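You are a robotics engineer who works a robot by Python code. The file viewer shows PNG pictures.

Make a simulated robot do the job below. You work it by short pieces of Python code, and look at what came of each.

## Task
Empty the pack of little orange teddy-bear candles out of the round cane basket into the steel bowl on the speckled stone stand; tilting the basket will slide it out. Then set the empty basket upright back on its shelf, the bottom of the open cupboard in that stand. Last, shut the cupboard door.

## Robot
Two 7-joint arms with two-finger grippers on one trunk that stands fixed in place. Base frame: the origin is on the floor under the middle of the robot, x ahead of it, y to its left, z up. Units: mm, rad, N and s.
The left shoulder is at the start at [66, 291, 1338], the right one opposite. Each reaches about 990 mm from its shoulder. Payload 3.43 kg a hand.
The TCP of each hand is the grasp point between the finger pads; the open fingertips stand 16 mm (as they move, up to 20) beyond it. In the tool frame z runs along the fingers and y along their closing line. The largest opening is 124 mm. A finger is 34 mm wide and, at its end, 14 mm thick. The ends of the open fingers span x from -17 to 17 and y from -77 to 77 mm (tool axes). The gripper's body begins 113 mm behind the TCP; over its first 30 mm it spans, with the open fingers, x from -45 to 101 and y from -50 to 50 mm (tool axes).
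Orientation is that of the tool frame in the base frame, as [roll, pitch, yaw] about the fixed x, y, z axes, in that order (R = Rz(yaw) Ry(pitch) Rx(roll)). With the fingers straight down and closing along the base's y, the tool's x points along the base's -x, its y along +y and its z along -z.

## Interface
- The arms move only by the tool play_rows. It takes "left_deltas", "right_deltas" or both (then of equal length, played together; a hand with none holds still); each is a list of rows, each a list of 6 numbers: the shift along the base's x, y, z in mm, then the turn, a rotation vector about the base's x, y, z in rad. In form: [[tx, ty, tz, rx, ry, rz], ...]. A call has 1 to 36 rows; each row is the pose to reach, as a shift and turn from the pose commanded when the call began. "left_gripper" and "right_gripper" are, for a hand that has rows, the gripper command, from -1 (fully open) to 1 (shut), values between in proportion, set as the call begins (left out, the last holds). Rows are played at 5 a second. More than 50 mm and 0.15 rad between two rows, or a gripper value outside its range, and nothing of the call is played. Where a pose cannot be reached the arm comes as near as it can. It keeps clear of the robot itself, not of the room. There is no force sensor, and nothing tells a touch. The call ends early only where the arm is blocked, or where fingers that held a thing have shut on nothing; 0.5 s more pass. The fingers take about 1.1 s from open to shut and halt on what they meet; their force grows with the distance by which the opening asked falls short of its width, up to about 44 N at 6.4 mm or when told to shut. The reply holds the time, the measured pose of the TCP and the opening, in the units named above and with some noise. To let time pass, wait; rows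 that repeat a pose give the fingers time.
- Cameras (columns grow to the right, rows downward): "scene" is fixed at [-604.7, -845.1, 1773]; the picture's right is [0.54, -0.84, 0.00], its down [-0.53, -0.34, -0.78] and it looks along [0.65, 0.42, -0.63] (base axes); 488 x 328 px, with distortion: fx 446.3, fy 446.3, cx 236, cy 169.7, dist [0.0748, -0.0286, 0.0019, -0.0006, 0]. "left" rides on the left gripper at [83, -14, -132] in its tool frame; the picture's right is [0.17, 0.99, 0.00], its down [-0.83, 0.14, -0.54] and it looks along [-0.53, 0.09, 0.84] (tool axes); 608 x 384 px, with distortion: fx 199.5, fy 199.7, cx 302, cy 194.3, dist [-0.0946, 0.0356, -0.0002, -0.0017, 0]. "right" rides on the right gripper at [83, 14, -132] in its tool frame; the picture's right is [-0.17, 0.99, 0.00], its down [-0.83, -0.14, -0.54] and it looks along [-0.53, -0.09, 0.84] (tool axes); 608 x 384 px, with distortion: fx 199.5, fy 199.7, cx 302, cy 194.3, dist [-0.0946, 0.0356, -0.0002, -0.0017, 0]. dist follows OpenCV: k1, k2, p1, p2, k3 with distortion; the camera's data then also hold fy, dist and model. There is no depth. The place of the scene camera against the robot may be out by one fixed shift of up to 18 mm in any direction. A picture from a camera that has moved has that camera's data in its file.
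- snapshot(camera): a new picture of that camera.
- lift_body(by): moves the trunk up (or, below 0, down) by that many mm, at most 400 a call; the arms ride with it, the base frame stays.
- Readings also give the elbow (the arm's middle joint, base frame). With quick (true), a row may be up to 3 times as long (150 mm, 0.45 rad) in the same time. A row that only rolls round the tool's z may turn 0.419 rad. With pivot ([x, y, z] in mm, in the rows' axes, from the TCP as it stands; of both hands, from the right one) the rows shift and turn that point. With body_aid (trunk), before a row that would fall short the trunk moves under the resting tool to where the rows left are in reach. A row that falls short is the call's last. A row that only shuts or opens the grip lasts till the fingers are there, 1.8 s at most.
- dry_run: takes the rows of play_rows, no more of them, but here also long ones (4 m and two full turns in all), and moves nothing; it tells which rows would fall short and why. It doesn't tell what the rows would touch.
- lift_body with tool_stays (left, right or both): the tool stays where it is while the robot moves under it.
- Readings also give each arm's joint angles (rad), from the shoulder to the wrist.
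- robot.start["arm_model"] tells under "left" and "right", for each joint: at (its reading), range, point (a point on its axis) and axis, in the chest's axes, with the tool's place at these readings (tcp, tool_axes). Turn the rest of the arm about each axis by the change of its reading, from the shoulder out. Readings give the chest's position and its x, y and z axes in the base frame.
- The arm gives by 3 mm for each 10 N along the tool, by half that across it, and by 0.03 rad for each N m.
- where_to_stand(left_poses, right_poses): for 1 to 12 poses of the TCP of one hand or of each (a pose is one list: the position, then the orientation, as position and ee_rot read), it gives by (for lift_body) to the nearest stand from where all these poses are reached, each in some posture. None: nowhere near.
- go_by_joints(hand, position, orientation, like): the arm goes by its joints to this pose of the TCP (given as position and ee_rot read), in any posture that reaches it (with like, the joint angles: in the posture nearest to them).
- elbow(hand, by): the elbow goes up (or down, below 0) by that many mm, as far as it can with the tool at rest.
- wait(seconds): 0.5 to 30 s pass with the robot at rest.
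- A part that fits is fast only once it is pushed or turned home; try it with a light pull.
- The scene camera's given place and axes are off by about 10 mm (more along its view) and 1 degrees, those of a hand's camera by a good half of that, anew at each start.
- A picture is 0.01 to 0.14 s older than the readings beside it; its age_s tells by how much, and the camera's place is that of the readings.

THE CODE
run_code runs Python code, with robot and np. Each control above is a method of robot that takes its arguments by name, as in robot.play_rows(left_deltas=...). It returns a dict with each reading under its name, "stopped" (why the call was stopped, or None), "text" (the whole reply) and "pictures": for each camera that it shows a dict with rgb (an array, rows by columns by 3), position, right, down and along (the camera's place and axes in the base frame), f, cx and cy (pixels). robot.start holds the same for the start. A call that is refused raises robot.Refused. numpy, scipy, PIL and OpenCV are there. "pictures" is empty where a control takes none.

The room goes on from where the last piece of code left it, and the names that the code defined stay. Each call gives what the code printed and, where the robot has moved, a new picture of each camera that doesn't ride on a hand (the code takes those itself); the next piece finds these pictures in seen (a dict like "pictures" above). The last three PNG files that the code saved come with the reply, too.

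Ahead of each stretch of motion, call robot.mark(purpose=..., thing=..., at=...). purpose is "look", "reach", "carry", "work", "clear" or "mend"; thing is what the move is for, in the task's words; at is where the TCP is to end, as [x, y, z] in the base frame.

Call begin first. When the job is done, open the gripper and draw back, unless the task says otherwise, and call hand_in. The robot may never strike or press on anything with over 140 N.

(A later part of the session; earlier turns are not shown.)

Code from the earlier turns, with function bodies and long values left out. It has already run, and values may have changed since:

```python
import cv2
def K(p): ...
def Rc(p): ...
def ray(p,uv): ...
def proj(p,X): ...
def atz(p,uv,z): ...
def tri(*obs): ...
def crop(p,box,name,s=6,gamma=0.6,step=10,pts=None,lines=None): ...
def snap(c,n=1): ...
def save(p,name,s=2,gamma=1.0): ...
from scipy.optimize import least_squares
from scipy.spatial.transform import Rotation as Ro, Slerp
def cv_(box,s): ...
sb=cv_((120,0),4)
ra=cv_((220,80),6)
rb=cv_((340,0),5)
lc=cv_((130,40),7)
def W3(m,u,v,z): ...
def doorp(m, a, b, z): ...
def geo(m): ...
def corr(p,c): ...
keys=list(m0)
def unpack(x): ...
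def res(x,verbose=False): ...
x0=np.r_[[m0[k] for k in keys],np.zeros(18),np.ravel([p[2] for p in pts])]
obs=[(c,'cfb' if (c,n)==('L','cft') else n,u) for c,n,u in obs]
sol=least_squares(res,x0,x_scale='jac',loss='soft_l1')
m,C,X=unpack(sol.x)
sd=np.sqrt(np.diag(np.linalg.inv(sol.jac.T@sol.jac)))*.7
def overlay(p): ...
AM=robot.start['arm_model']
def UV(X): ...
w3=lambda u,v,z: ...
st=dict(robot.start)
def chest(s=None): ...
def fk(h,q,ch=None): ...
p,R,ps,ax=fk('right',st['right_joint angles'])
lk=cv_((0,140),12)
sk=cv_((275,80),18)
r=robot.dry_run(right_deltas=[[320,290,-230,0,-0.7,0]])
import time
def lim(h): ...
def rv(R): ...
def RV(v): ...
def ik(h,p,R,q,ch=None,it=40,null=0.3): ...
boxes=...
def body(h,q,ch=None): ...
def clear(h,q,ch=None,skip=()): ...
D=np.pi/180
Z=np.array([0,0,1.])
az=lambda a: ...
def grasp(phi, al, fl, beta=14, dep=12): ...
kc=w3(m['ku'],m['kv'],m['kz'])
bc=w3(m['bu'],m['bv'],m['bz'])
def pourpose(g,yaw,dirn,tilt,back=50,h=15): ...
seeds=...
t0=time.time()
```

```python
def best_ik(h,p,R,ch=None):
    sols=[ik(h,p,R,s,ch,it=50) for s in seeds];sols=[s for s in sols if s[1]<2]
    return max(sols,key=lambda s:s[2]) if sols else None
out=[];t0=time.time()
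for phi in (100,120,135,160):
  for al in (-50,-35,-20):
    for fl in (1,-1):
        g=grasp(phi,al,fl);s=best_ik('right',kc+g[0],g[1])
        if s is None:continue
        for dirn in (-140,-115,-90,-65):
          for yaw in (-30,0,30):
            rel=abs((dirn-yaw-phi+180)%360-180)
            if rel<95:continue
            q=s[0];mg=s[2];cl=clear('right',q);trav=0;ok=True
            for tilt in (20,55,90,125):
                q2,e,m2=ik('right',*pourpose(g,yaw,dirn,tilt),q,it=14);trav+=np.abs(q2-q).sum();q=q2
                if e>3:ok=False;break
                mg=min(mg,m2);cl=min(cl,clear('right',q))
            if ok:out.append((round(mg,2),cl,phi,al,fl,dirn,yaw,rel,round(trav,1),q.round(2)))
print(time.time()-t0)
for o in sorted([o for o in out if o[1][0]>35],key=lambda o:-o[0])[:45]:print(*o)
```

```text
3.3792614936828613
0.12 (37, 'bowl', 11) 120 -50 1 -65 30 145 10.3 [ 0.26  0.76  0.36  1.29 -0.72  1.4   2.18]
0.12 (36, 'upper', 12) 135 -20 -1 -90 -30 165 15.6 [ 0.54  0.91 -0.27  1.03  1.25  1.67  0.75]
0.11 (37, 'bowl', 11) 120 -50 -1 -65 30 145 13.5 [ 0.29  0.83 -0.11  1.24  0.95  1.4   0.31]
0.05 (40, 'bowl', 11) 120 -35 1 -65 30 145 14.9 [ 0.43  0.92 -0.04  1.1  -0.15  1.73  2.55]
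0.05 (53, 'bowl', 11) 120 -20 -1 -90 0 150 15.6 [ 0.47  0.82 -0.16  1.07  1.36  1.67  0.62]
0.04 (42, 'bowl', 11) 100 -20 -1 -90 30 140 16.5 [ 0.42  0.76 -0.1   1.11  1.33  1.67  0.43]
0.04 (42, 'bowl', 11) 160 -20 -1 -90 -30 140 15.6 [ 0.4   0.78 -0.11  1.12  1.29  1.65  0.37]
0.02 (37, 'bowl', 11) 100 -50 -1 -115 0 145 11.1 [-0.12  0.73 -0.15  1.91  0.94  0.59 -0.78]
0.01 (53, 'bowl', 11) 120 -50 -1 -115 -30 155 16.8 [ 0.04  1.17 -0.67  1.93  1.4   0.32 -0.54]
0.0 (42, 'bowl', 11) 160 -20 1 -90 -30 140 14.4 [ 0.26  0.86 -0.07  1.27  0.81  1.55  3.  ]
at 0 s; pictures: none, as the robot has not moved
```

```python
for o in sorted(out,key=lambda o:-o[0])[:25]:print(*o)
print()
def search(phis,als,dirs,yaws,ch=None,tmax=125,relmin=95):
  out=[]
  for phi in phis:
   for al in als:
    for fl in (1,-1):
        g=grasp(phi,al,fl);s=best_ik('right',kc+g[0],g[1],ch)
        if s is None:continue
        for dirn in dirs:
          for yaw in yaws:
            rel=abs((dirn-yaw-phi+180)%360-180)
            if rel<relmin:continue
            q=s[0];mg=s[2];cl=clear('right',q,ch);trav=0;ok=True
            for tilt in (20,55,90,tmax):
                q2,e,m2=ik('right',*pourpose(g,yaw,dirn,tilt),q,ch,it=14);trav+=np.abs(q2-q).sum();q=q2
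                if e>3:ok=False;break
                mg=min(mg,m2);cl=min(cl,clear('right',q,ch)+(tilt,))
            if ok:out.append((round(mg,2),cl,phi,al,fl,dirn,yaw,rel,round(trav,1),s[0].round(2),q.round(2)))
  return out
t0=time.time()
out=search((90,105,120,135,150),(-70,-60,-50,-35),(-160,-135,-110,-85,-60,-35),(-60,-30,0,30,60))
print(time.time()-t0)
for o in sorted([o for o in out if o[1][0]>25],key=lambda o:-o[0])[:40]:print(*o)
```

```text
0.39 (-26, 'bowl', 11) 135 -50 1 -90 30 105 8.9 [ 0.29  0.21  0.52  1.36 -0.6   1.52  1.47]
0.38 (-26, 'bowl', 11) 135 -50 -1 -90 30 105 11.1 [ 0.28  0.21  0.28  1.37  0.54  1.52 -0.76]
0.35 (-42, 'bowl', 11) 120 -50 1 -115 30 95 8.1 [ 0.36  0.09  0.45  1.32 -0.55  1.62  0.9 ]
0.33 (-42, 'bowl', 11) 120 -50 -1 -115 30 95 10.9 [ 0.38  0.03  0.32  1.33  0.48  1.61 -1.35]
0.31 (11, 'bowl', 11) 135 -50 1 -65 30 130 10.0 [ 0.28  0.63  0.39  1.25 -0.74  1.5   1.98]
0.31 (-29, 'bowl', 12) 160 -50 1 -90 0 110 11.5 [0.22 0.26 0.26 1.44 0.49 1.43 2.36]
0.31 (-18, 'bowl', 11) 160 -50 -1 -90 0 110 11.8 [ 0.25  0.29  0.18  1.4   0.77  1.43 -0.57]
0.29 (11, 'bowl', 11) 135 -50 -1 -65 30 130 12.9 [ 0.27  0.61  0.12  1.28  0.62  1.5  -0.07]
0.26 (-17, 'bowl', 11) 135 -35 1 -90 30 105 13.7 [0.27 0.4  0.21 1.3  0.47 1.63 2.28]
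0.23 (-17, 'bowl', 11) 135 -35 -1 -90 30 105 13.8 [ 0.3   0.38  0.2   1.27  0.65  1.65 -0.69]
0.23 (-29, 'bowl', 12) 160 -50 1 -65 0 135 13.2 [ 0.21  0.66  0.28  1.34 -0.1   1.46  2.55]
0.22 (-6, 'upper', 12) 100 -20 -1 -90 -30 160 11.7 [ 0.89  1.14 -0.69  0.98  0.07  1.71  0.16]
0.22 (-33, 'bowl', 11) 120 -50 1 -140 0 100 8.1 [ 0.37 -0.08  0.43  1.42 -0.18  1.49  0.85]
0.22 (13, 'upper', 12) 120 -20 -1 -90 -30 180 14.5 [ 0.63  0.98 -0.38  1.    1.    1.69  0.75]
0.21 (-5, 'bowl', 11) 120 -50 1 -90 30 120 8.7 [ 0.2   0.22  0.6   1.53 -0.56  1.27  1.75]
0.21 (-33, 'bowl', 11) 120 -50 -1 -140 0 100 9.9 [ 0.4  -0.06  0.23  1.37  0.67  1.5  -1.63]
0.2 (-5, 'bowl', 11) 120 -50 -1 -90 30 120 11.8 [ 0.14  0.45  0.06  1.49  0.83  1.25 -0.5 ]
0.2 (18, 'bowl', 11) 135 -35 1 -65 30 130 14.1 [ 0.4   0.78  0.07  1.1  -0.1   1.78  2.43]
0.2 (18, 'bowl', 11) 135 -35 -1 -65 30 130 14.2 [ 0.43  0.69  0.1   1.08  0.34  1.79 -0.27]
0.19 (-24, 'bowl', 11) 120 -35 1 -140 0 100 12.4 [ 0.25  0.25 -0.1   1.46  0.97  1.24  1.58]
0.19 (-24, 'bowl', 11) 120 -35 -1 -140 0 100 12.4 [ 0.26  0.25 -0.1   1.46  0.98  1.24 -1.56]
0.18 (-43, 'counter', 9) 120 -35 1 -115 30 95 13.7 [0.3  0.25 0.1  1.32 0.87 1.54 2.02]
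0.18 (-18, 'bowl', 11) 135 -50 1 -115 0 110 8.5 [0.2  0.04 0.4  1.58 0.   1.31 1.56]
0.18 (-18, 'bowl', 11) 135 -50 -1 -115 0 110 10.1 [ 0.21  0.19  0.09  1.52  0.81  1.27 -1.06]
0.17 (-5, 'bowl', 11) 100 -50 1 -140 0 120 10.4 [ 0.18 -0.09  0.27  1.73  0.27  1.09  1.39]

9.015903234481812
0.22 (28, 'bowl', 11, 125) 120 -60 1 -160 -60 140 9.6 [ 0.57  0.56 -0.37  1.96 -0.4  -0.71  0.49] [ 0.28 -0.08 -0.1   1.82  0.99  0.74  1.48]
0.21 (31, 'counter', 12) 105 -70 1 -135 -30 150 8.3 [ 0.87  0.72 -1.13  1.89  0.51 -0.72  0.47] [ 0.07  0.16 -0.12  2.1   0.88  0.36  1.76]
0.2 (30, 'bowl', 11, 125) 90 -70 1 -160 -30 140 6.7 [ 0.64  0.27 -0.72  1.78  0.75 -0.72 -0.13] [ 0.4  -0.21 -0.03  1.73  1.08  0.82  1.54]
0.19 (37, 'bowl', 11, 125) 120 -60 1 -35 60 145 14.8 [ 0.57  0.56 -0.37  1.96 -0.4  -0.71  0.49] [ 0.66  0.97 -0.27  0.92 -0.57  1.81  2.45]
0.19 (26, 'bowl', 12) 135 -60 1 -35 30 160 14.2 [ 0.66  0.8  -0.47  1.9  -0.54 -0.36  0.63] [ 0.9   1.1  -0.64  0.9  -0.52  1.82  2.54]
0.18 (31, 'counter', 12) 105 -70 1 -160 -60 155 8.5 [ 0.87  0.72 -1.13  1.89  0.51 -0.72  0.47] [ 0.3  -0.11 -0.15  1.99  1.07  0.46  1.45]
0.17 (37, 'counter', 12) 120 -60 1 -60 30 150 10.0 [ 0.57  0.56 -0.37  1.96 -0.4  -0.71  0.49] [ 0.21  0.72  0.47  1.38 -0.72  1.23  2.34]
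0.15 (47, 'counter', 12) 90 -70 1 -135 -30 165 7.8 [ 0.64  0.27 -0.72  1.78  0.75 -0.72 -0.13] [-0.01  0.27 -0.07  2.28  0.8  -0.01  1.84]
0.13 (30, 'bowl', 11, 125) 105 -70 1 -85 30 140 10.1 [ 0.87  0.72 -1.13  1.89  0.51 -0.72  0.47] [-0.09  0.69 -0.05  1.82  0.86  0.68  2.72]
0.13 (89, 'uh', 12, 55) 120 -35 -1 -110 -60 170 12.9 [ 1.7   0.75 -1.58  1.89 -0.92 -0.74 -1.31] [ 1.37  1.52 -2.    1.59  1.27  0.59  0.43]
0.12 (36, 'upper', 11, 125) 90 -70 1 -35 60 175 13.4 [ 0.64  0.27 -0.72  1.78  0.75 -0.72 -0.13] [ 0.9   1.23 -0.65  1.09 -0.54  1.56  2.65]
0.12 (46, 'bowl', 11, 125) 120 -60 -1 -60 30 150 12.4 [ 0.8   0.81 -0.8   1.96 -0.16 -0.67 -2.43] [ 0.23  0.97 -0.25  1.32  1.03  1.19  0.37]
0.12 (26, 'bowl', 12) 135 -60 1 -135 -60 150 11.9 [ 0.66  0.8  -0.47  1.9  -0.54 -0.36  0.63] [-0.01  0.27 -0.08  2.1   0.79  0.38  1.85]
0.11 (47, 'counter', 12) 90 -70 1 -60 60 150 13.5 [ 0.64  0.27 -0.72  1.78  0.75 -0.72 -0.13] [-0.02  0.77  0.29  1.6   0.14  1.04  2.89]
0.11 (45, 'bowl', 11, 125) 90 -50 -1 -60 60 150 14.5 [ 1.19  0.57 -1.1   1.81 -0.43 -1.37 -1.75] [ 0.38  0.86 -0.13  1.16  0.88  1.51  0.4 ]
0.11 (45, 'bowl', 11, 125) 120 -50 1 -60 30 150 11.0 [ 0.6   0.26 -0.08  1.95 -0.82 -1.02  0.46] [ 0.34  0.9   0.19  1.2  -0.72  1.5   2.23]
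0.11 (45, 'bowl', 11, 125) 120 -50 -1 -60 30 150 13.6 [ 0.87  0.73 -0.69  1.96 -0.57 -0.87 -2.21] [ 0.38  0.86 -0.13  1.16  0.89  1.51  0.41]
0.1 (69, 'bowl', 11, 125) 90 -50 1 -135 -30 165 10.5 [ 0.96  0.41 -1.    1.79  0.74 -1.34  0.15] [-0.07  0.98 -0.45  2.17  1.24  0.09  2.26]
0.1 (69, 'bowl', 11, 125) 90 -50 -1 -135 -30 165 10.8 [ 1.19  0.57 -1.1   1.81 -0.43 -1.37 -1.75] [-0.1   0.94 -0.38  2.17  1.18  0.1  -0.89]
0.1 (65, 'counter', 12) 120 -50 1 -135 -60 165 12.1 [ 0.6   0.26 -0.08  1.95 -0.82 -1.02  0.46] [-0.1   0.94 -0.38  2.17  1.18  0.1   2.25]
0.1 (69, 'bowl', 11, 125) 120 -50 -1 -135 -60 165 11.7 [ 0.87  0.73 -0.69  1.96 -0.57 -0.87 -2.21] [-0.1   0.94 -0.38  2.17  1.18  0.1  -0.89]
0.08 (45, 'bowl', 11, 125) 105 -50 1 -135 -30 150 9.1 [ 1.19  0.73 -1.14  1.92 -0.42 -1.12  1.29] [-0.09  0.28  0.09  2.09  0.53  0.45  1.9 ]
0.08 (45, 'bowl', 11, 125) 105 -50 -1 -135 -30 150 9.6 [ 1.25  0.74 -1.22  1.92 -0.43 -1.11 -1.78] [-0.09  0.3   0.07  2.09  0.56  0.45 -1.23]
0.08 (32, 'bowl', 12) 135 -50 1 -135 -60 150 9.0 [ 0.76  0.73 -0.42  1.92 -0.82 -0.58  0.77] [-0.09  0.28  0.09  2.09  0.53  0.45  1.9 ]
0.08 (45, 'bowl', 11, 125) 135 -50 -1 -135 -60 150 10.4 [ 0.89  0.87 -0.7   1.93 -0.65 -0.52 -2.27] [-0.09  0.34  0.03  2.08  0.62  0.44 -1.22]
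0.07 (47, 'counter', 12) 90 -70 1 -160 -60 170 8.2 [ 0.64  0.27 -0.72  1.78  0.75 -0.72 -0.13] [ 0.25 -0.04 -0.16  2.22  1.04  0.09  1.4 ]
0.07 (28, 'bowl', 11, 125) 135 -60 -1 -85 0 140 10.3 [ 1.1   1.04 -1.19  1.91 -0.15 -0.3  -2.29] [-0.01  0.87 -0.25  1.66  1.12  0.78 -0.22]
0.06 (31, 'counter', 12) 105 -70 1 -135 -60 180 11.4 [ 0.87  0.72 -1.13  1.89  0.51 -0.72  0.47] [-0.07  0.45  0.05  2.39  0.68 -0.37  2.06]
0.06 (26, 'bowl', 12) 135 -60 1 -85 0 140 8.6 [ 0.66  0.8  -0.47  1.9  -0.54 -0.36  0.63] [ 0.03  0.34  0.53  1.75 -0.22  0.94  2.31]
0.05 (31, 'counter', 12) 105 -70 1 -110 0 145 7.7 [ 0.87  0.72 -1.13  1.89  0.51 -0.72  0.47] [-0.07  0.51 -0.12  2.03  0.89  0.43  2.24]
0.05 (31, 'counter', 12) 105 -70 1 -35 60 160 13.6 [ 0.87  0.72 -1.13  1.89  0.51 -0.72  0.47] [ 0.54  1.08 -0.14  1.12 -0.6   1.53  2.57]
0.05 (39, 'bowl', 11, 125) 105 -70 -1 -110 0 145 8.4 [ 1.19  0.79 -1.57  1.88  0.67 -0.79 -2.48] [-0.06  0.57 -0.19  2.02  0.99  0.41 -0.88]
0.04 (30, 'bowl', 11, 125) 105 -70 -1 -85 30 140 10.4 [ 1.19  0.79 -1.57  1.88  0.67 -0.79 -2.48] [-0.06  0.81 -0.22  1.79  1.08  0.62 -0.34]
0.04 (28, 'bowl', 11, 125) 105 -60 -1 -85 30 140 11.0 [ 1.26  0.8  -1.5   1.93  0.28 -1.   -2.22] [ 0.01  0.89 -0.29  1.65  1.17  0.76 -0.2 ]
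0.04 (47, 'bowl', 11, 125) 120 -35 1 -60 30 150 13.9 [ 1.68  0.75 -1.55  1.89 -0.94 -0.74  1.82] [ 0.62  0.99 -0.27  0.98 -0.25  1.84  2.52]
0.04 (35, 'bowl', 11) 150 -50 -1 -60 0 150 13.0 [ 1.38  1.09 -1.36  1.85 -0.42 -0.11 -2.26] [ 0.41  0.85 -0.16  1.13  0.98  1.52  0.5 ]
0.03 (58, 'counter', 13) 105 -70 -1 -60 30 165 10.3 [ 1.19  0.79 -1.57  1.88  0.67 -0.79 -2.48] [ 0.8   1.4  -1.37  1.42  1.39  0.7   0.53]
0.03 (28, 'bowl', 11, 125) 105 -60 1 -85 30 140 11.6 [ 1.34  0.8  -1.6   1.93  0.29 -1.    0.99] [-0.04  0.8  -0.13  1.68  0.98  0.83  2.87]
0.03 (37, 'counter', 12) 120 -60 1 -135 -60 165 12.4 [ 0.57  0.56 -0.37  1.96 -0.4  -0.71  0.49] [-0.11  0.41 -0.    2.25  0.7   0.07  2.01]
0.03 (47, 'bowl', 11, 125) 135 -35 -1 -135 -60 150 15.5 [ 1.6   0.89 -1.47  1.92 -0.8  -0.56 -1.72] [ 0.11  1.08 -0.75  1.96  1.43  0.34 -0.88]
at 0 s; pictures: none, as the robot has not moved
```

```python
def eul(R): return list(Ro.from_matrix(R).as_euler('xyz'))
def P6(p,R): return [float(x) for x in list(p)+eul(R)]
KH=76
def placepose(g,yaw,u,v,dz=0):
    Rb=RV(Z*yaw*D);return w3(u,v,m['zf']+KH+dz)+Rb@g[0],Rb@g[1]
t0=time.time()
for al in (0,-20,-35,-50,-60,-70):
    for phi in (60,90,135):
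        g=grasp(phi,al,1);r=robot.where_to_stand(right_poses=[P6(*placepose(g,0,200,160))]);print(al,phi,r['text'])
print(time.time()-t0)
```

```text
0 60 by: None
0 90 by: -400.0
0 135 by: -400.0
-20 60 by: -400.0
-20 90 by: -400.0
-20 135 by: -400.0
-35 60 by: -400.0
-35 90 by: -400.0
-35 135 by: -400.0
-50 60 by: -400.0
-50 90 by: -400.0
-50 135 by: -400.0
-60 60 by: None
-60 90 by: -400.0
-60 135 by: None
-70 60 by: None
-70 90 by: None
-70 135 by: None
3.5703125
at 0 s; pictures: scene
```

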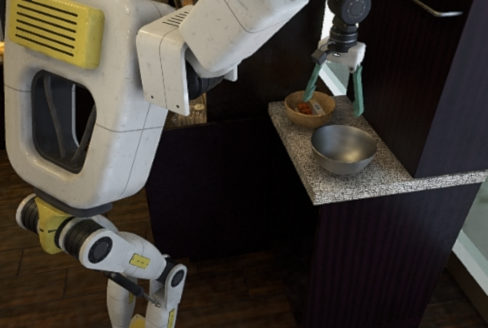

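```python
def wts(p,R,h='right'):
    r=robot.where_to_stand(**{h+'_poses':[P6(p,R)]});return r['by']
g=grasp(110,-30,1)
for dz in (500,400,350,300,250,200,150,100,50,25,0,-25,-50,-75,-100,-150):print(dz,wts(*placepose(g,0,200,160,dz)),end='; ')
print()
# reach boundary along rays, tool pointing along the ray
B=[]
for el in (-75,-60,-45,-35):
    d=np.array([np.cos(el*D),0,np.sin(el*D)]);R=np.c_[np.cross([0,1,0],d),[0,1,0],d];o=np.array([66,-330,938.]);a,b=700,1400
    for i in range(7):
        c=(a+b)/2;w=wts(o+d*c,R)
        if w is None:b=c
        else:a=c;last=w
    B.append(o+d*a);print(el,a,last,B[-1])
B=np.array(B);print(least_squares(lambda s:np.linalg.norm(B-[s[0],-291,s[1]],axis=1)-985,[66,938]))
```

```text
500 0.0; 400 -100.0; 350 -200.0; 300 -200.0; 250 -300.0; 200 -300.0; 150 -400.0; 100 -400.0; 50 -400.0; 25 -400.0; 0 -400.0; -25 -400.0; -50 -400.0; -75 -400.0; -100 None; -150 None; 
-75 978.90625 -400.0 [ 319.36  -330.      -7.551]
-60 1000.78125 -400.0 [ 566.391 -330.      71.298]
-45 1022.65625 -400.0 [ 789.127 -330.     214.873]
-35 1028.125 -400.0 [ 908.191 -330.     348.292]
     message: Both `ftol` and `xtol` termination conditions are satisfied.
     success: True
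      status: 4
         fun: [-1.267e+00  5.446e-01  3.285e+00 -2.764e+00]
           x: [ 1.398e+02  9.589e+02]
        cost: 10.165508253878098
         jac: [[-1.826e-01  9.824e-01]
               [-4.329e-01  9.006e-01]
               [-6.571e-01  7.528e-01]
               [-7.823e-01  6.216e-01]]
        grad: [ 2.374e-07  6.254e-08]
  optimality: 2.3740693988472117e-07
 active_mask: [ 0.000e+00  0.000e+00]
        nfev: 5
        njev: 5
at 0 s; pictures: scene
```

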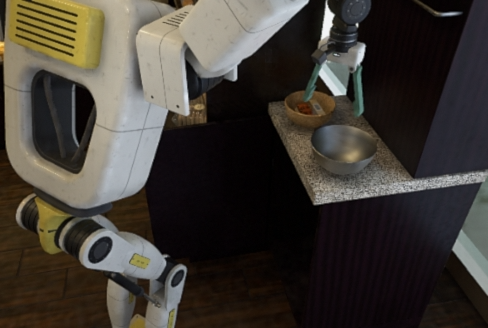

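```python
def chl(dz):
    cp,cR=chest(robot.start);k=-dz/400;return cp+[74*k,0,dz],RV([0,0.12*k,0])@cR
seeds2=[[0.3,0.3,0,1.5,0,0.8,1.5],[0.3,0.3,0,1.5,0,0.8,-1.5],[1.3,1.6,-1.8,1.6,1,0.5,0.5],[0.5,2.0,-0.3,2,0,0.5,2],[0.5,2.0,-0.3,2,0,0.5,-1.5]]
out=[];t0=time.time()
for dz in (0,-150):
 ch=chl(dz)
 for al in (-50,-35,-15,10,35):
  for rel in (70,90,115,140,165,195,230,270):
   for dirn in range(-180,180,30):
        g=grasp(0,al,1);p,R=pourpose(g,dirn-rel,dirn,122,h=20)
        w=UV(p-245*R[:,2])
        if w[1]>240:continue
        for fl in (1,-1):
            Rf=R@np.diag([fl,fl,1])
            sols=[ik('right',p,Rf,s,ch,it=25) for s in seeds2];sols=[s+(clear('right',s[0],ch),) for s in sols if s[1]<2]
            sols=[s for s in sols if s[3][0]>15]
            if sols:
                s=max(sols,key=lambda s:s[2]);out.append((round(s[2],2),s[3],dz,al,rel,dirn,fl,s[0].round(2),R[:,2].round(2),fk('right',s[0],ch)[2][3].round()))
 print(time.time()-t0)
for dz in (0,-150):
    for o in sorted([o for o in out if o[2]==dz],key=lambda o:-o[0])[:30]:print(*o)
```

```text
16.833406925201416
33.28122615814209
1.04 (45, 'bowl', 12) 0 -35 270 -150 -1 [ 0.04  1.27  0.04  1.47 -0.03  0.86  0.98] [ 0.75  0.66 -0.07] [  56. -659. 1222.]
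0.99 (53, 'upper', 12) 0 -35 230 -120 -1 [-0.04  1.44 -0.02  1.52  0.27  0.91  0.62] [ 0.68  0.74 -0.06] [  74. -673. 1279.]
0.94 (59, 'upper', 12) 0 -15 195 -120 -1 [-0.05  1.23  0.01  1.53  0.5   1.07  0.18] [0.64 0.73 0.25] [  38. -654. 1210.]
0.92 (66, 'upper', 11) 0 -35 270 -150 1 [ 0.05  1.32 -0.05  1.47  0.11  0.86 -2.08] [ 0.75  0.66 -0.07] [  62. -663. 1235.]
0.92 (81, 'bowl', 11) 0 10 195 -150 -1 [-0.13  1.13  0.09  1.6   0.55  1.03  0.01] [0.67 0.65 0.35] [  11. -640. 1182.]
0.91 (68, 'upper', 11) 0 -50 270 -150 1 [ 0.59  1.63 -0.82  1.61  0.27  0.65 -1.91] [ 0.73  0.6  -0.32] [  88. -676. 1342.]
0.91 (68, 'upper', 11) 0 -50 270 -150 -1 [-0.21  1.37  0.37  1.6  -0.31  0.64  0.93] [ 0.73  0.6  -0.32] [  52. -670. 1266.]
0.87 (61, 'upper', 12) 0 -50 195 -90 -1 [-0.03  1.08  0.48  1.64 -0.52  0.84 -0.26] [0.7  0.71 0.03] [  20. -637. 1172.]
0.86 (76, 'upper', 12) 0 -35 165 -90 -1 [-0.03  1.12  0.    1.53  0.6   1.14 -0.08] [0.61 0.7  0.38] [  24. -637. 1171.]
0.86 (24, 'bowl', 11) 0 35 230 150 -1 [-0.01  0.61  0.14  1.65  0.58  0.97 -0.08] [0.7  0.2  0.69] [ -33. -516. 1040.]
0.85 (62, 'bowl', 12) 0 -15 230 -150 -1 [ 0.    0.8   0.56  1.67 -0.48  0.72  0.08] [0.84 0.5  0.2 ] [ -11. -578. 1091.]
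0.85 (105, 'bowl', 11) 0 35 165 -150 1 [-0.09  1.13  0.42  1.61 -0.5   1.16  2.07] [0.49 0.86 0.13] [  19. -645. 1190.]
0.84 (80, 'upper', 12) 0 35 165 -150 -1 [-0.13  1.16  0.4   1.62 -0.39  1.17 -1.01] [0.49 0.86 0.13] [  18. -648. 1199.]
0.83 (34, 'bowl', 11) 0 -15 270 -150 1 [ 0.34  1.05 -0.19  1.23  0.21  1.17 -2.07] [0.69 0.67 0.28] [  83. -622. 1139.]
0.83 (77, 'bowl', 11) 0 35 195 -180 -1 [-0.21  1.1   0.11  1.68  0.6   0.96 -0.21] [0.7  0.61 0.38] [  -9. -635. 1179.]
0.82 (35, 'bowl', 11) 0 -50 140 -90 -1 [-0.07  0.74  0.07  1.69  0.65  0.99 -0.49] [0.69 0.33 0.65] [ -36. -552. 1072.]
0.82 (40, 'bowl', 12) 0 10 230 -180 -1 [-0.11  0.8   0.19  1.7   0.45  0.8   0.22] [0.82 0.29 0.49] [ -38. -573. 1095.]
0.81 (20, 'bowl', 11) 0 -15 115 -120 1 [ 0.04  0.41  0.55  1.7  -0.64  1.08  1.18] [0.64 0.47 0.61] [ -35. -460. 1005.]
0.79 (35, 'bowl', 11) 0 -50 140 -90 1 [ 0.02  0.44  0.5   1.72 -0.24  1.03  2.21] [0.69 0.33 0.65] [ -40. -470. 1012.]
0.79 (81, 'upper', 12) 0 -50 230 -120 -1 [-0.05  1.15  0.56  1.72 -0.65  0.51  0.23] [ 0.77  0.59 -0.25] [  28. -649. 1199.]
0.79 (80, 'bowl', 11) 0 -15 165 -120 -1 [-0.27  1.13  0.12  1.72  0.64  0.92 -0.35] [0.71 0.61 0.36] [ -10. -641. 1194.]
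0.79 (80, 'bowl', 11) 0 10 140 -120 1 [-0.13  1.04  0.37  1.63 -0.33  1.22  1.82] [0.5  0.83 0.26] [  -3. -629. 1164.]
0.79 (80, 'bowl', 11) 0 10 140 -120 -1 [-0.15  1.06  0.35  1.63 -0.24  1.22 -1.27] [0.5  0.83 0.26] [  -3. -632. 1170.]
0.78 (25, 'upper', 12) 0 -35 195 -90 -1 [ 0.3   1.2   0.07  1.37 -0.53  1.23 -0.35] [0.5  0.85 0.13] [  83. -650. 1196.]
0.78 (20, 'bowl', 11) 0 -15 115 -120 -1 [-0.08  0.62  0.22  1.73  0.12  1.12 -1.57] [0.64 0.47 0.61] [ -53. -522. 1052.]
0.78 (25, 'bowl', 11) 0 10 90 -120 1 [-0.07  0.65  0.45  1.73 -0.61  0.99  0.73] [0.66 0.66 0.36] [ -47. -536. 1061.]
0.78 (58, 'bowl', 11) 0 10 115 -120 1 [-0.08  0.78  0.52  1.72 -0.69  1.04  1.18] [0.6  0.75 0.29] [ -34. -574. 1095.]
0.78 (35, 'bowl', 12) 0 35 70 -90 1 [-0.03  1.2   0.15  1.52 -0.67  1.23  0.37] [0.38 0.92 0.02] [  38. -651. 1202.]
0.78 (93, 'bowl', 12) 0 35 115 -120 1 [ 0.78  1.67 -1.22  1.74  0.64  1.03  1.86] [ 0.44  0.89 -0.09] [  74. -677. 1350.]
0.78 (99, 'bowl', 11) 0 35 115 -120 -1 [ 0.79  1.67 -1.23  1.74  0.63  1.03 -1.28] [ 0.44  0.89 -0.09] [  73. -677. 1350.]
0.91 (34, 'bowl', 11) -150 -15 270 -150 1 [-0.06  1.16  0.42  1.61  0.1   0.97 -1.93] [0.69 0.67 0.28] [  49. -649. 1049.]
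0.91 (40, 'bowl', 12) -150 10 230 -150 -1 [ 0.23  0.88  0.62  1.6  -0.5   1.09  0.24] [0.56 0.67 0.49] [  67. -598.  955.]
0.89 (25, 'upper', 12) -150 -35 195 -90 -1 [ 0.03  1.23  0.68  1.62 -0.57  1.12 -0.04] [0.5  0.85 0.13] [  71. -660. 1076.]
0.84 (24, 'bowl', 11) -150 35 230 -180 -1 [0.08 0.86 0.37 1.68 0.43 1.11 0.44] [0.51 0.52 0.69] [  32. -589.  950.]
0.8 (35, 'bowl', 11) -150 -50 140 -60 -1 [0.04 0.94 0.35 1.68 0.54 1.21 0.09] [0.43 0.63 0.65] [  33. -607.  974.]
0.8 (53, 'upper', 12) -150 -35 230 -120 -1 [-0.31  1.28  0.95  1.72 -0.49  0.85  0.5 ] [ 0.68  0.74 -0.06] [  47. -667. 1112.]
0.8 (66, 'upper', 11) -150 -35 270 -150 1 [-0.34  1.23  0.87  1.72 -0.39  0.77 -2.09] [ 0.75  0.66 -0.07] [  33. -662. 1099.]
0.8 (45, 'bowl', 12) -150 -35 270 -150 -1 [-0.29  1.22  0.85  1.72 -0.44  0.77  1.04] [ 0.75  0.66 -0.07] [  34. -661. 1092.]
0.77 (67, 'upper', 11) -150 -35 230 -120 1 [ 1.29  1.8  -1.23  1.72  0.42  0.86 -2.21] [ 0.68  0.74 -0.06] [  60. -673. 1233.]
0.75 (28, 'upper', 12) -150 -50 165 -60 -1 [-0.06  1.23  0.4   1.59  0.47  1.26  0.32] [0.42 0.83 0.37] [  62. -658. 1071.]
0.73 (53, 'upper', 12) -150 10 165 -120 -1 [-0.08  1.13  0.74  1.69 -0.42  1.27 -0.6 ] [0.39 0.88 0.27] [  40. -648. 1049.]
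0.72 (68, 'upper', 11) -150 -50 270 -150 -1 [ 1.43  1.84 -1.2   1.8  -0.1   0.68  1.3 ] [ 0.73  0.6  -0.32] [  40. -670. 1238.]
0.72 (59, 'upper', 12) -150 -15 195 -120 -1 [-0.05  1.01  0.83  1.79 -0.48  0.93 -0.05] [0.64 0.73 0.25] [  23. -630. 1016.]
0.7 (68, 'upper', 11) -150 -50 270 -150 1 [-0.37  1.3   1.07  1.76 -0.76  0.6  -2.13] [ 0.73  0.6  -0.32] [  48. -669. 1123.]
0.69 (55, 'bowl', 11) -150 -15 140 -90 -1 [-0.09  1.11  0.36  1.66  0.67  1.32 -0.17] [0.35 0.8  0.49] [  36. -641. 1035.]
0.69 (35, 'bowl', 12) -150 35 70 -90 1 [-0.35  1.12  0.88  1.83 -0.77  1.16  0.7 ] [0.38 0.92 0.02] [   3. -648. 1072.]
0.69 (43, 'bowl', 11) -150 35 70 -90 -1 [ 1.29  1.8  -1.57  1.83  0.75  1.16 -1.72] [0.38 0.92 0.02] [  52. -673. 1225.]
0.68 (61, 'upper', 12) -150 -50 195 -90 -1 [ 1.13  1.88 -1.23  1.83  0.71  0.75  0.57] [0.7  0.71 0.03] [  47. -667. 1263.]
0.68 (20, 'bowl', 11) -150 -15 115 -90 1 [ 0.18  0.72  0.7   1.7  -0.76  1.33  1.67] [0.32 0.72 0.61] [  40. -559.  914.]
0.68 (55, 'bowl', 11) -150 -15 140 -90 1 [ 0.09  0.92  0.66  1.68 -0.51  1.33  2.26] [0.35 0.8  0.49] [  40. -608.  974.]
0.68 (47, 'bowl', 11) -150 10 230 -150 1 [ 0.01  1.12  0.3   1.59  0.53  1.09 -2.32] [0.56 0.67 0.49] [  53. -642. 1031.]
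0.67 (76, 'upper', 12) -150 -35 165 -90 -1 [-0.06  0.9   0.8   1.84 -0.36  0.98 -0.32] [0.61 0.7  0.38] [   5. -607.  983.]
0.67 (20, 'bowl', 11) -150 -15 115 -90 -1 [-0.03  0.97  0.26  1.71  0.74  1.33 -0.56] [0.32 0.72 0.61] [  23. -614.  987.]
0.67 (80, 'upper', 12) -150 35 165 -150 -1 [-0.25  1.11  0.95  1.84 -0.53  1.08 -0.72] [0.49 0.86 0.13] [  12. -647. 1062.]
0.64 (81, 'upper', 12) -150 -50 230 -120 -1 [-0.34  1.25  1.15  1.87 -0.74  0.54  0.52] [ 0.77  0.59 -0.25] [  36. -665. 1112.]
0.64 (105, 'bowl', 11) -150 35 165 -150 1 [-0.15  1.08  0.93  1.83 -0.66  1.06  2.36] [0.49 0.86 0.13] [  20. -643. 1047.]
0.63 (80, 'bowl', 11) -150 10 140 -120 1 [-0.04  0.91  0.9   1.88 -0.74  1.05  2.  ] [0.5  0.83 0.26] [   8. -610.  987.]
0.62 (81, 'bowl', 11) -150 10 195 -150 -1 [-0.08  0.88  0.85  1.89 -0.39  0.87 -0.17] [0.67 0.65 0.35] [  -4. -603.  981.]
0.61 (90, 'upper', 11) -150 -50 230 -120 1 [ 1.16  1.95 -1.04  1.9   0.19  0.6  -2.28] [ 0.77  0.59 -0.25] [  31. -659. 1287.]
0.61 (27, 'upper', 12) -150 -15 165 -90 -1 [0.05 1.24 0.29 1.54 0.57 1.4  0.23] [0.31 0.88 0.36] [  76. -657. 1066.]
at 0 s; pictures: none, as the robot has not moved
```

```python
def interp(a,b,n):
    w=rv(b[1]@a[1].T);return [(a[0]+(b[0]-a[0])*s,RV(w*s)@a[1]) for s in np.linspace(0,1,n+1)[1:]]
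def track(h,poses,q,ch=None,null=0.1,it=6,verbose=False):
    mg=9;cl=(1e9,);em=0;jump=0;qs=[]
    for i,(p,R) in enumerate(poses):
        q2,e,m2=ik(h,p,R,q,ch,it=it,null=null);jump=max(jump,np.abs(q2-q).max());q=q2;c=clear(h,q,ch)
        mg=min(mg,m2);cl=min(cl,c+(i,));em=max(em,e);qs.append(q)
        if verbose:print(i,p.round(),q.round(2),round(e,1),round(m2,2),c,fk(h,q,ch)[2][3].round())
    return round(mg,2),cl,round(em,1),round(jump,2),qs
out=[];t0=time.time()
for phi in (135,):
 for al in (-40,-25,-10):
  g=grasp(phi,al,-1);G=(kc+g[0],g[1]);q0=best_ik('right',*G)[0]
  for rel in (140,160,180):
   for dirn in (-150,-135,-120,-105,-90):
    yaw=(dirn-rel-phi+180)%360-180
    up=(G[0]+[0,0,100],G[1]);path=interp(G,up,3)+interp(up,pourpose(g,yaw,dirn,30),8)+[pourpose(g,yaw,dirn,t) for t in np.arange(37,129,7)]
    a=track('right',path,q0,null=0.3,it=10);b=track('right',path,q0,null=0)
    out.append((a[0],al,rel,dirn,yaw,a[1:4],b[:4],a[4][-1].round(2)))
print(time.time()-t0)
for o in sorted(out,key=lambda o:-o[0]):print(*o)
```

```text
03  1.86 -0.21]
0.1 -25 140 -150 -65 ((34, 'bowl', 11, 24), np.float64(0.0), np.float64(0.63)) (np.float64(0.0), (29, 'bowl', 11, 24), np.float64(64.4), np.float64(0.65)) [-0.08  0.59 -0.2   1.97  0.9   0.58 -1.35]
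0.09 -10 160 -105 -40 ((61, 'bowl', 11, 24), np.float64(0.0), np.float64(0.79)) (np.float64(0.0), (36, 'bowl', 11, 23), np.float64(136.9), np.float64(1.14)) [ 0.29  1.   -0.23  1.25  1.    1.44  0.18]
0.08 -40 140 -135 -50 ((27, 'bowl', 11, 24), np.float64(0.0), np.float64(0.6)) (np.float64(0.08), (27, 'bowl', 11, 24), np.float64(0.0), np.float64(0.61)) [-0.06  0.47 -0.09  1.92  0.81  0.67 -1.16]
0.07 -25 160 -90 -25 ((56, 'upper', 12, 24), np.float64(0.0), np.float64(0.62)) (np.float64(0.0), (45, 'bowl', 11, 23), np.float64(89.8), np.float64(0.79)) [ 0.3   0.95 -0.18  1.23  0.89  1.45  0.24]
0.07 -25 180 -105 -60 ((67, 'upper', 12, 24), np.float64(0.0), np.float64(0.6)) (np.float64(0.0), (42, 'bowl', 11, 24), np.float64(105.6), np.float64(0.46)) [ 0.52  1.27 -0.92  1.27  1.4   0.95  0.61]
0.06 -40 160 -135 -70 ((55, 'bowl', 11, 24), np.float64(0.0), np.float64(0.61)) (np.float64(0.0), (35, 'bowl', 11, 24), np.float64(99.3), np.float64(0.62)) [-0.16  0.88 -0.25  2.05  1.06  0.34 -0.8 ]
0.06 -25 140 -135 -50 ((34, 'bowl', 11, 24), np.float64(0.0), np.float64(0.45)) (np.float64(0.0), (17, 'bowl', 11, 24), np.float64(98.7), np.float64(0.42)) [-0.09  0.83 -0.28  1.86  1.05  0.67 -0.98]
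0.06 -10 180 -120 -75 ((61, 'uh', 12, 12), np.float64(0.0), np.float64(0.7)) (np.float64(0.0), (28, 'bowl', 13, 24), np.float64(143.4), np.float64(0.52)) [ 0.42  1.23 -0.78  1.29  1.39  1.01  0.51]
0.05 -40 180 -105 -60 ((78, 'bowl', 11, 24), np.float64(0.0), np.float64(0.24)) (np.float64(0.0), (71, 'bowl', 11, 24), np.float64(19.8), np.float64(0.28)) [ 0.93  1.47 -1.62  1.58  1.41  0.51  0.34]
0.04 -40 140 -120 -35 ((27, 'bowl', 11, 24), np.float64(0.0), np.float64(0.37)) (np.float64(0.0), (23, 'bowl', 11, 24), np.float64(15.4), np.float64(0.4)) [-0.08  0.66 -0.1   1.83  0.88  0.76 -0.83]
0.04 -40 140 -90 -5 ((27, 'bowl', 11, 24), np.float64(0.0), np.float64(0.5)) (np.float64(0.0), (25, 'bowl', 11, 24), np.float64(49.9), np.float64(0.31)) [ 0.06  0.76 -0.01  1.49  0.81  1.17 -0.24]
0.04 -25 140 -90 -5 ((34, 'bowl', 11, 24), np.float64(0.0), np.float64(0.64)) (np.float64(0.0), (16, 'bowl', 11, 22), np.float64(121.7), np.float64(0.78)) [ 0.21  0.8  -0.01  1.31  0.75  1.48 -0.17]
0.04 -10 140 -150 -65 ((44, 'bowl', 11, 24), np.float64(0.0), np.float64(0.47)) (np.float64(0.0), (30, 'bowl', 11, 24), np.float64(118.2), np.float64(0.39)) [-0.    1.07 -0.6   1.93  1.27  0.48 -1.15]
0.02 -40 180 -120 -75 ((78, 'bowl', 11, 24), np.float64(0.0), np.float64(0.3)) (np.float64(0.0), (65, 'bowl', 11, 24), np.float64(34.7), np.float64(0.31)) [ 0.9   1.5  -1.69  1.84  1.45  0.25  0.03]
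0.02 -25 160 -150 -85 ((57, 'bowl', 11, 24), np.float64(0.0), np.float64(0.54)) (np.float64(0.0), (38, 'bowl', 11, 24), np.float64(107.4), np.float64(0.54)) [-0.11  0.97 -0.4   2.05  1.18  0.33 -0.92]
0.01 -40 140 -105 -20 ((27, 'bowl', 11, 24), np.float64(0.0), np.float64(0.46)) (np.float64(0.0), (20, 'bowl', 11, 24), np.float64(38.2), np.float64(0.3)) [-0.05  0.76 -0.09  1.67  0.91  0.92 -0.5 ]
0.01 -25 140 -120 -35 ((34, 'bowl', 11, 24), np.float64(0.0), np.float64(0.52)) (np.float64(0.0), (7, 'bowl', 11, 24), np.float64(127.4), np.float64(0.46)) [-0.04  0.94 -0.31  1.69  1.13  0.83 -0.62]
0.01 -10 140 -105 -20 ((44, 'bowl', 11, 24), np.float64(0.0), np.float64(0.77)) (np.float64(0.0), (14, 'bowl', 13, 23), np.float64(156.5), np.float64(0.9)) [ 0.17  0.94 -0.17  1.35  1.    1.38 -0.22]
0.0 -40 140 -150 -65 ((15, 'bowl', 13, 20), np.float64(652.7), np.float64(0.74)) (np.float64(0.0), (12, 'bowl', 13, 20), np.float64(526.9), np.float64(1.45)) [ 1.1   0.87 -2.24  2.49 -0.7  -2.01  1.4 ]
0.0 -40 160 -150 -85 ((31, 'bowl', 13, 22), np.float64(413.5), np.float64(0.37)) (np.float64(0.0), (29, 'bowl', 13, 22), np.float64(376.0), np.float64(0.39)) [ 1.43  1.1  -2.26  2.39 -0.95 -2.01  1.81]
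0.0 -40 160 -120 -55 ((55, 'bowl', 11, 24), np.float64(15.2), np.float64(0.49)) (np.float64(0.0), (28, 'bowl', 11, 24), np.float64(87.0), np.float64(0.4)) [ 0.07  1.24 -0.73  1.86  1.42  0.37 -0.38]
0.0 -40 160 -105 -40 ((55, 'bowl', 11, 24), np.float64(11.2), np.float64(0.47)) (np.float64(0.0), (35, 'bowl', 11, 24), np.float64(54.9), np.float64(0.37)) [ 0.24  1.29 -0.87  1.63  1.46  0.54 -0.02]
0.0 -40 160 -90 -25 ((55, 'bowl', 11, 24), np.float64(28.9), np.float64(0.55)) (np.float64(0.0), (35, 'bowl', 11, 24), np.float64(57.4), np.float64(0.3)) [ 0.18  1.15 -0.49  1.41  1.26  0.94  0.27]
0.0 -40 180 -150 -105 ((70, 'uh', 12, 10), np.float64(3.0), np.float64(1.01)) (np.float64(0.0), (55, 'bowl', 12, 24), np.float64(143.1), np.float64(1.03)) [-0.12  1.08 -0.44  2.21  1.26 -0.02 -0.72]
0.0 -40 180 -135 -90 ((67, 'bowl', 11, 24), np.float64(32.6), np.float64(0.46)) (np.float64(0.0), (48, 'bowl', 11, 24), np.float64(105.6), np.float64(0.43)) [ 0.62  1.45 -1.46  2.04  1.47  0.04 -0.3 ]
0.0 -40 180 -90 -45 ((60, 'upper', 12, 24), np.float64(5.7), np.float64(0.44)) (np.float64(0.0), (58, 'upper', 12, 24), np.float64(24.6), np.float64(0.29)) [ 0.68  1.33 -1.14  1.28  1.38  0.89  0.67]
0.0 -25 140 -105 -20 ((34, 'bowl', 11, 24), np.float64(2.3), np.float64(0.62)) (np.float64(0.0), (4, 'bowl', 11, 24), np.float64(143.8), np.float64(0.58)) [ 0.05  0.89 -0.17  1.5   1.02  1.12 -0.33]
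0.0 -25 160 -135 -70 ((55, 'bowl', 11, 24), np.float64(17.5), np.float64(0.5)) (np.float64(0.0), (21, 'bowl', 13, 24), np.float64(140.7), np.float64(0.34)) [ 0.17  1.27 -0.89  1.87  1.47  0.37 -0.52]
0.0 -25 160 -120 -55 ((50, 'bowl', 11, 24), np.float64(17.4), np.float64(0.52)) (np.float64(0.0), (10, 'bowl', 13, 24), np.float64(146.2), np.float64(0.36)) [ 0.32  1.31 -1.    1.64  1.47  0.55 -0.15]
0.0 -25 160 -105 -40 ((57, 'bowl', 11, 24), np.float64(9.2), np.float64(0.66)) (np.float64(0.0), (7, 'bowl', 13, 24), np.float64(154.6), np.float64(0.43)) [ 0.22  1.17 -0.59  1.41  1.35  0.94  0.18]
0.0 -25 180 -150 -105 ((47, 'uh', 12, 11), np.float64(41.8), np.float64(0.44)) (np.float64(0.0), (39, 'bowl', 13, 24), np.float64(134.4), np.float64(0.42)) [ 0.46  1.39 -1.29  2.02  1.47  0.11 -0.42]
0.0 -25 180 -135 -90 ((63, 'uh', 12, 11), np.float64(22.5), np.float64(0.31)) (np.float64(0.0), (45, 'bowl', 11, 24), np.float64(79.4), np.float64(0.3)) [ 0.77  1.46 -1.58  1.82  1.47  0.29 -0.07]
0.0 -25 180 -120 -75 ((69, 'bowl', 11, 24), np.float64(9.7), np.float64(0.32)) (np.float64(0.0), (46, 'bowl', 11, 24), np.float64(74.8), np.float64(0.36)) [ 0.79  1.43 -1.5   1.56  1.47  0.53  0.27]
0.0 -10 140 -135 -50 ((44, 'bowl', 11, 24), np.float64(5.3), np.float64(0.55)) (np.float64(0.0), (4, 'bowl', 13, 24), np.float64(156.7), np.float64(0.41)) [ 0.14  1.21 -0.8   1.75  1.42  0.61 -0.77]
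0.0 -10 140 -120 -35 ((44, 'bowl', 11, 24), np.float64(12.2), np.float64(0.67)) (np.float64(0.0), (-16, 'bowl', 13, 24), np.float64(175.9), np.float64(0.47)) [ 0.12  1.15 -0.58  1.53  1.35  0.91 -0.41]
0.0 -10 160 -150 -85 ((46, 'uh', 12, 11), np.float64(22.7), np.float64(0.45)) (np.float64(0.0), (24, 'bowl', 13, 24), np.float64(151.0), np.float64(0.39)) [ 0.34  1.33 -1.13  1.91  1.47  0.34 -0.67]
0.0 -10 160 -135 -70 ((49, 'bowl', 11, 24), np.float64(31.3), np.float64(0.45)) (np.float64(0.0), (13, 'bowl', 13, 24), np.float64(148.2), np.float64(0.45)) [ 0.48  1.37 -1.24  1.69  1.47  0.53 -0.31]
0.0 -10 160 -120 -55 ((60, 'bowl', 11, 24), np.float64(3.6), np.float64(0.66)) (np.float64(0.0), (0, 'bowl', 13, 24), np.float64(170.6), np.float64(0.54)) [ 0.35  1.27 -0.87  1.43  1.47  0.86  0.06]
0.0 -10 180 -150 -105 ((36, 'uh', 9, 10), np.float64(33.9), np.float64(0.35)) (np.float64(0.0), (36, 'uh', 9, 10), np.float64(113.0), np.float64(0.42)) [ 0.68  1.43 -1.5   1.82  1.47  0.33 -0.19]
0.0 -10 180 -135 -90 ((50, 'uh', 12, 12), np.float64(23.6), np.float64(0.39)) (np.float64(0.0), (34, 'bowl', 11, 24), np.float64(115.3), np.float64(0.48)) [ 0.69  1.41 -1.41  1.56  1.47  0.56  0.16]
at 0 s; pictures: none, as the robot has not moved
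```

```python
np.set_printoptions(suppress=True,precision=3,legacy='1.25',linewidth=200)
for o in sorted(out,key=lambda o:-o[0])[:8]:print(*o)
def mk(phi,al,rel,dirn,fl=-1):
    g=grasp(phi,al,fl);G=(kc+g[0],g[1]);q0=best_ik('right',*G)[0];yaw=(dirn-rel-phi+180)%360-180
    up=(G[0]+[0,0,100],G[1]);return interp(G,up,2)+interp(up,pourpose(g,yaw,dirn,30),5)+[pourpose(g,yaw,dirn,t) for t in np.arange(37,129,7)],q0
print(track('right',*mk(135,-40,140,-135),null=0.3,it=10,verbose=True)[:4])
print(track('right',*mk(135,-25,160,-120),null=0.3,it=10,verbose=True)[:4])
```

```text
0.27 -10 180 -105 -60 ((27, 'upper', 12, 24), 0.0, 0.6) (0.0, (27, 'upper', 12, 24), 22.4, 1.0) [ 0.46  1.   -0.28  1.12  0.84  1.57  0.46]
0.22 -10 160 -90 -25 ((20, 'upper', 12, 24), 0.0, 0.61) (0.0, (20, 'upper', 12, 24), 9.0, 0.87) [ 0.51  0.95 -0.18  1.06  0.43  1.79 -0.06]
0.17 -25 180 -90 -45 ((21, 'upper', 12, 24), 0.0, 0.59) (0.0, (21, 'upper', 12, 24), 13.5, 0.92) [ 0.5   1.04 -0.35  1.11  0.85  1.53  0.56]
0.16 -10 140 -90 -5 ((44, 'bowl', 11, 24), 0.0, 0.79) (0.0, (44, 'bowl', 11, 24), 76.4, 1.1) [ 0.36  0.87 -0.05  1.16  0.51  1.74 -0.32]
0.14 -10 180 -90 -45 ((-4, 'upper', 12, 24), 0.0, 0.4) (0.12, (-4, 'upper', 12, 24), 0.0, 0.55) [ 0.81  1.06 -0.53  0.91 -0.03  1.86 -0.21]
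0.1 -25 140 -150 -65 ((34, 'bowl', 11, 24), 0.0, 0.63) (0.0, (29, 'bowl', 11, 24), 64.4, 0.65) [-0.08  0.59 -0.2   1.97  0.9   0.58 -1.35]
0.09 -10 160 -105 -40 ((61, 'bowl', 11, 24), 0.0, 0.79) (0.0, (36, 'bowl', 11, 23), 136.9, 1.14) [ 0.29  1.   -0.23  1.25  1.    1.44  0.18]
0.08 -40 140 -135 -50 ((27, 'bowl', 11, 24), 0.0, 0.6) (0.08, (27, 'bowl', 11, 24), 0.0, 0.61) [-0.06  0.47 -0.09  1.92  0.81  0.67 -1.16]
0 [ 626. -237.  997.] [ 1.36  0.91 -1.04  1.99 -0.96 -0.57 -1.79] 0.0 0.5 (120, 'bowl', 11) [ 285. -579. 1201.]
1 [ 626. -237. 1047.] [ 1.57  0.94 -1.15  2.04 -1.04 -0.51 -1.63] 0.0 0.42 (146, 'uh', 5) [ 301. -585. 1247.]
2 [ 621. -255. 1062.] [ 1.59  1.02 -1.2   2.13 -0.95 -0.59 -1.45] 0.0 0.38 (151, 'uh', 5) [ 281. -602. 1259.]
3 [ 617. -272. 1078.] [ 1.6   1.07 -1.24  2.2  -0.89 -0.7  -1.28] 0.0 0.31 (157, 'uh', 6) [ 266. -614. 1267.]
4 [ 613. -290. 1093.] [ 1.62  1.1  -1.26  2.27 -0.88 -0.81 -1.07] 0.0 0.25 (162, 'uh', 6) [ 257. -621. 1274.]
5 [ 609. -308. 1108.] [ 1.67  1.11 -1.3   2.32 -0.94 -0.93 -0.81] 0.0 0.2 (164, 'uh', 5) [ 258. -622. 1284.]
6 [ 605. -326. 1124.] [ 1.81  1.08 -1.42  2.35 -1.12 -1.02 -0.41] 0.0 0.16 (152, 'uh', 5) [ 273. -616. 1306.]
7 [ 598. -332. 1134.] [ 1.66  1.23 -1.38  2.4  -0.64 -1.06 -0.78] 0.0 0.12 (164, 'uh', 12) [ 220. -643. 1292.]
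8 [ 590. -340. 1143.] [ 1.44  1.33 -1.36  2.42 -0.04 -1.02 -1.24] 0.0 0.09 (166, 'uh', 12) [ 175. -657. 1280.]
9 [ 581. -349. 1149.] [ 1.26  1.36 -1.35  2.44  0.42 -0.91 -1.55] 0.0 0.08 (164, 'bowl', 11) [ 153. -661. 1269.]
10 [ 571. -359. 1152.] [ 1.1   1.37 -1.34  2.44  0.71 -0.77 -1.7 ] 0.0 0.08 (154, 'bowl', 11) [ 140. -662. 1260.]
11 [ 560. -371. 1154.] [ 0.96  1.38 -1.32  2.42  0.9  -0.61 -1.76] 0.0 0.09 (141, 'bowl', 11) [ 128. -662. 1252.]
12 [ 548. -383. 1152.] [ 0.82  1.37 -1.28  2.39  1.03 -0.44 -1.75] 0.0 0.12 (127, 'bowl', 11) [ 118. -661. 1241.]
13 [ 535. -395. 1148.] [ 0.66  1.34 -1.2   2.35  1.13 -0.28 -1.71] 0.0 0.17 (110, 'bowl', 11) [ 106. -659. 1227.]
14 [ 522. -408. 1142.] [ 0.48  1.29 -1.07  2.28  1.19 -0.13 -1.65] 0.0 0.23 (92, 'bowl', 11) [  90. -653. 1206.]
15 [ 509. -421. 1137.] [ 0.27  1.21 -0.87  2.22  1.2   0.01 -1.57] 0.0 0.27 (77, 'bowl', 11) [  65. -643. 1179.]
16 [ 496. -435. 1137.] [ 0.08  1.1  -0.63  2.17  1.14  0.15 -1.49] 0.0 0.33 (67, 'bowl', 11) [  29. -625. 1147.]
17 [ 483. -448. 1134.] [-0.04  0.93 -0.41  2.11  1.03  0.29 -1.42] 0.0 0.4 (57, 'bowl', 11) [ -12. -591. 1108.]
18 [ 470. -461. 1128.] [-0.08  0.76 -0.27  2.06  0.93  0.42 -1.34] 0.0 0.46 (46, 'bowl', 11) [ -42. -549. 1072.]
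19 [ 457. -473. 1121.] [-0.08  0.6  -0.16  1.99  0.86  0.55 -1.26] 0.0 0.52 (36, 'bowl', 11) [ -57. -505. 1041.]
20 [ 446. -484. 1111.] [-0.06  0.47 -0.09  1.92  0.81  0.67 -1.16] 0.0 0.59 (27, 'bowl', 11) [ -62. -462. 1016.]
(0.08, (27, 'bowl', 11, 20), 0.0, 0.6)
0 [ 626. -237.  997.] [ 2.    0.76 -1.76  1.91 -1.05 -0.41 -1.35] 0.0 0.42 (93, 'uh', 4) [ 367. -533. 1336.]
1 [ 626. -237. 1047.] [ 2.14  0.76 -1.79  1.95 -1.1  -0.32 -1.27] 0.0 0.37 (93, 'uh', 4) [ 365. -533. 1377.]
2 [ 617. -251. 1064.] [ 2.18  0.82 -1.81  2.02 -1.08 -0.33 -1.05] 0.0 0.38 (98, 'uh', 4) [ 349. -550. 1386.]
3 [ 609. -266. 1080.] [ 2.22  0.87 -1.81  2.08 -1.09 -0.35 -0.83] 0.0 0.38 (107, 'uh', 4) [ 332. -566. 1392.]
4 [ 601. -280. 1097.] [ 2.25  0.92 -1.81  2.14 -1.11 -0.37 -0.6 ] 0.0 0.36 (119, 'uh', 4) [ 316. -579. 1398.]
5 [ 593. -294. 1114.] [ 2.29  0.97 -1.81  2.19 -1.14 -0.38 -0.37] 0.0 0.32 (126, 'uh', 5) [ 302. -590. 1404.]
6 [ 585. -309. 1131.] [ 2.34  1.   -1.81  2.24 -1.17 -0.38 -0.13] 0.0 0.27 (126, 'uh', 12) [ 289. -598. 1412.]
7 [ 580. -317. 1143.] [ 2.29  1.14 -1.74  2.28 -1.08 -0.39 -0.21] 0.0 0.23 (118, 'uh', 12) [ 250. -627. 1389.]
8 [ 574. -328. 1153.] [ 2.19  1.28 -1.64  2.32 -0.95 -0.39 -0.31] 0.0 0.2 (112, 'uh', 12) [ 207. -650. 1363.]
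9 [ 567. -340. 1160.] [ 2.06  1.41 -1.56  2.34 -0.78 -0.36 -0.42] 0.0 0.17 (108, 'uh', 12) [ 159. -666. 1345.]
10 [ 559. -354. 1165.] [ 1.92  1.53 -1.51  2.35 -0.57 -0.3  -0.54] 0.0 0.17 (107, 'uh', 12) [ 113. -674. 1336.]
11 [ 550. -369. 1167.] [ 1.79  1.64 -1.51  2.34 -0.32 -0.22 -0.64] 0.0 0.17 (111, 'uh', 12) [  74. -677. 1338.]
12 [ 541. -385. 1166.] [ 1.67  1.71 -1.56  2.32 -0.07 -0.11 -0.71] 0.0 0.2 (119, 'uh', 12) [  46. -676. 1345.]
13 [ 531. -402. 1162.] [ 1.56  1.75 -1.62  2.28  0.17  0.01 -0.76] 0.0 0.24 (132, 'uh', 12) [  33. -675. 1351.]
14 [ 521. -420. 1156.] [ 1.46  1.75 -1.68  2.22  0.41  0.13 -0.76] 0.0 0.29 (147, 'bowl', 11) [  33. -675. 1353.]
15 [ 511. -437. 1152.] [ 1.36  1.73 -1.74  2.15  0.64  0.25 -0.73] 0.0 0.36 (129, 'bowl', 11) [  41. -676. 1350.]
16 [ 501. -455. 1151.] [ 1.27  1.69 -1.78  2.07  0.87  0.34 -0.65] 0.0 0.44 (115, 'bowl', 11) [  53. -677. 1341.]
17 [ 490. -473. 1148.] [ 1.17  1.62 -1.8   1.98  1.1   0.41 -0.54] 0.0 0.37 (100, 'bowl', 11) [  70. -677. 1324.]
18 [ 480. -490. 1142.] [ 1.03  1.54 -1.75  1.87  1.32  0.44 -0.41] 0.0 0.14 (85, 'bowl', 11) [  88. -674. 1298.]
19 [ 471. -506. 1133.] [ 0.75  1.44 -1.52  1.75  1.47  0.47 -0.27] 10.1 0.0 (66, 'bowl', 11) [  95. -669. 1262.]
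20 [ 462. -522. 1123.] [ 0.32  1.31 -1.    1.64  1.47  0.55 -0.15] 17.4 0.0 (50, 'bowl', 11) [  72. -656. 1213.]
(0.0, (50, 'bowl', 11, 20), 17.4, 0.52)
at 0 s; pictures: none, as the robot has not moved
```

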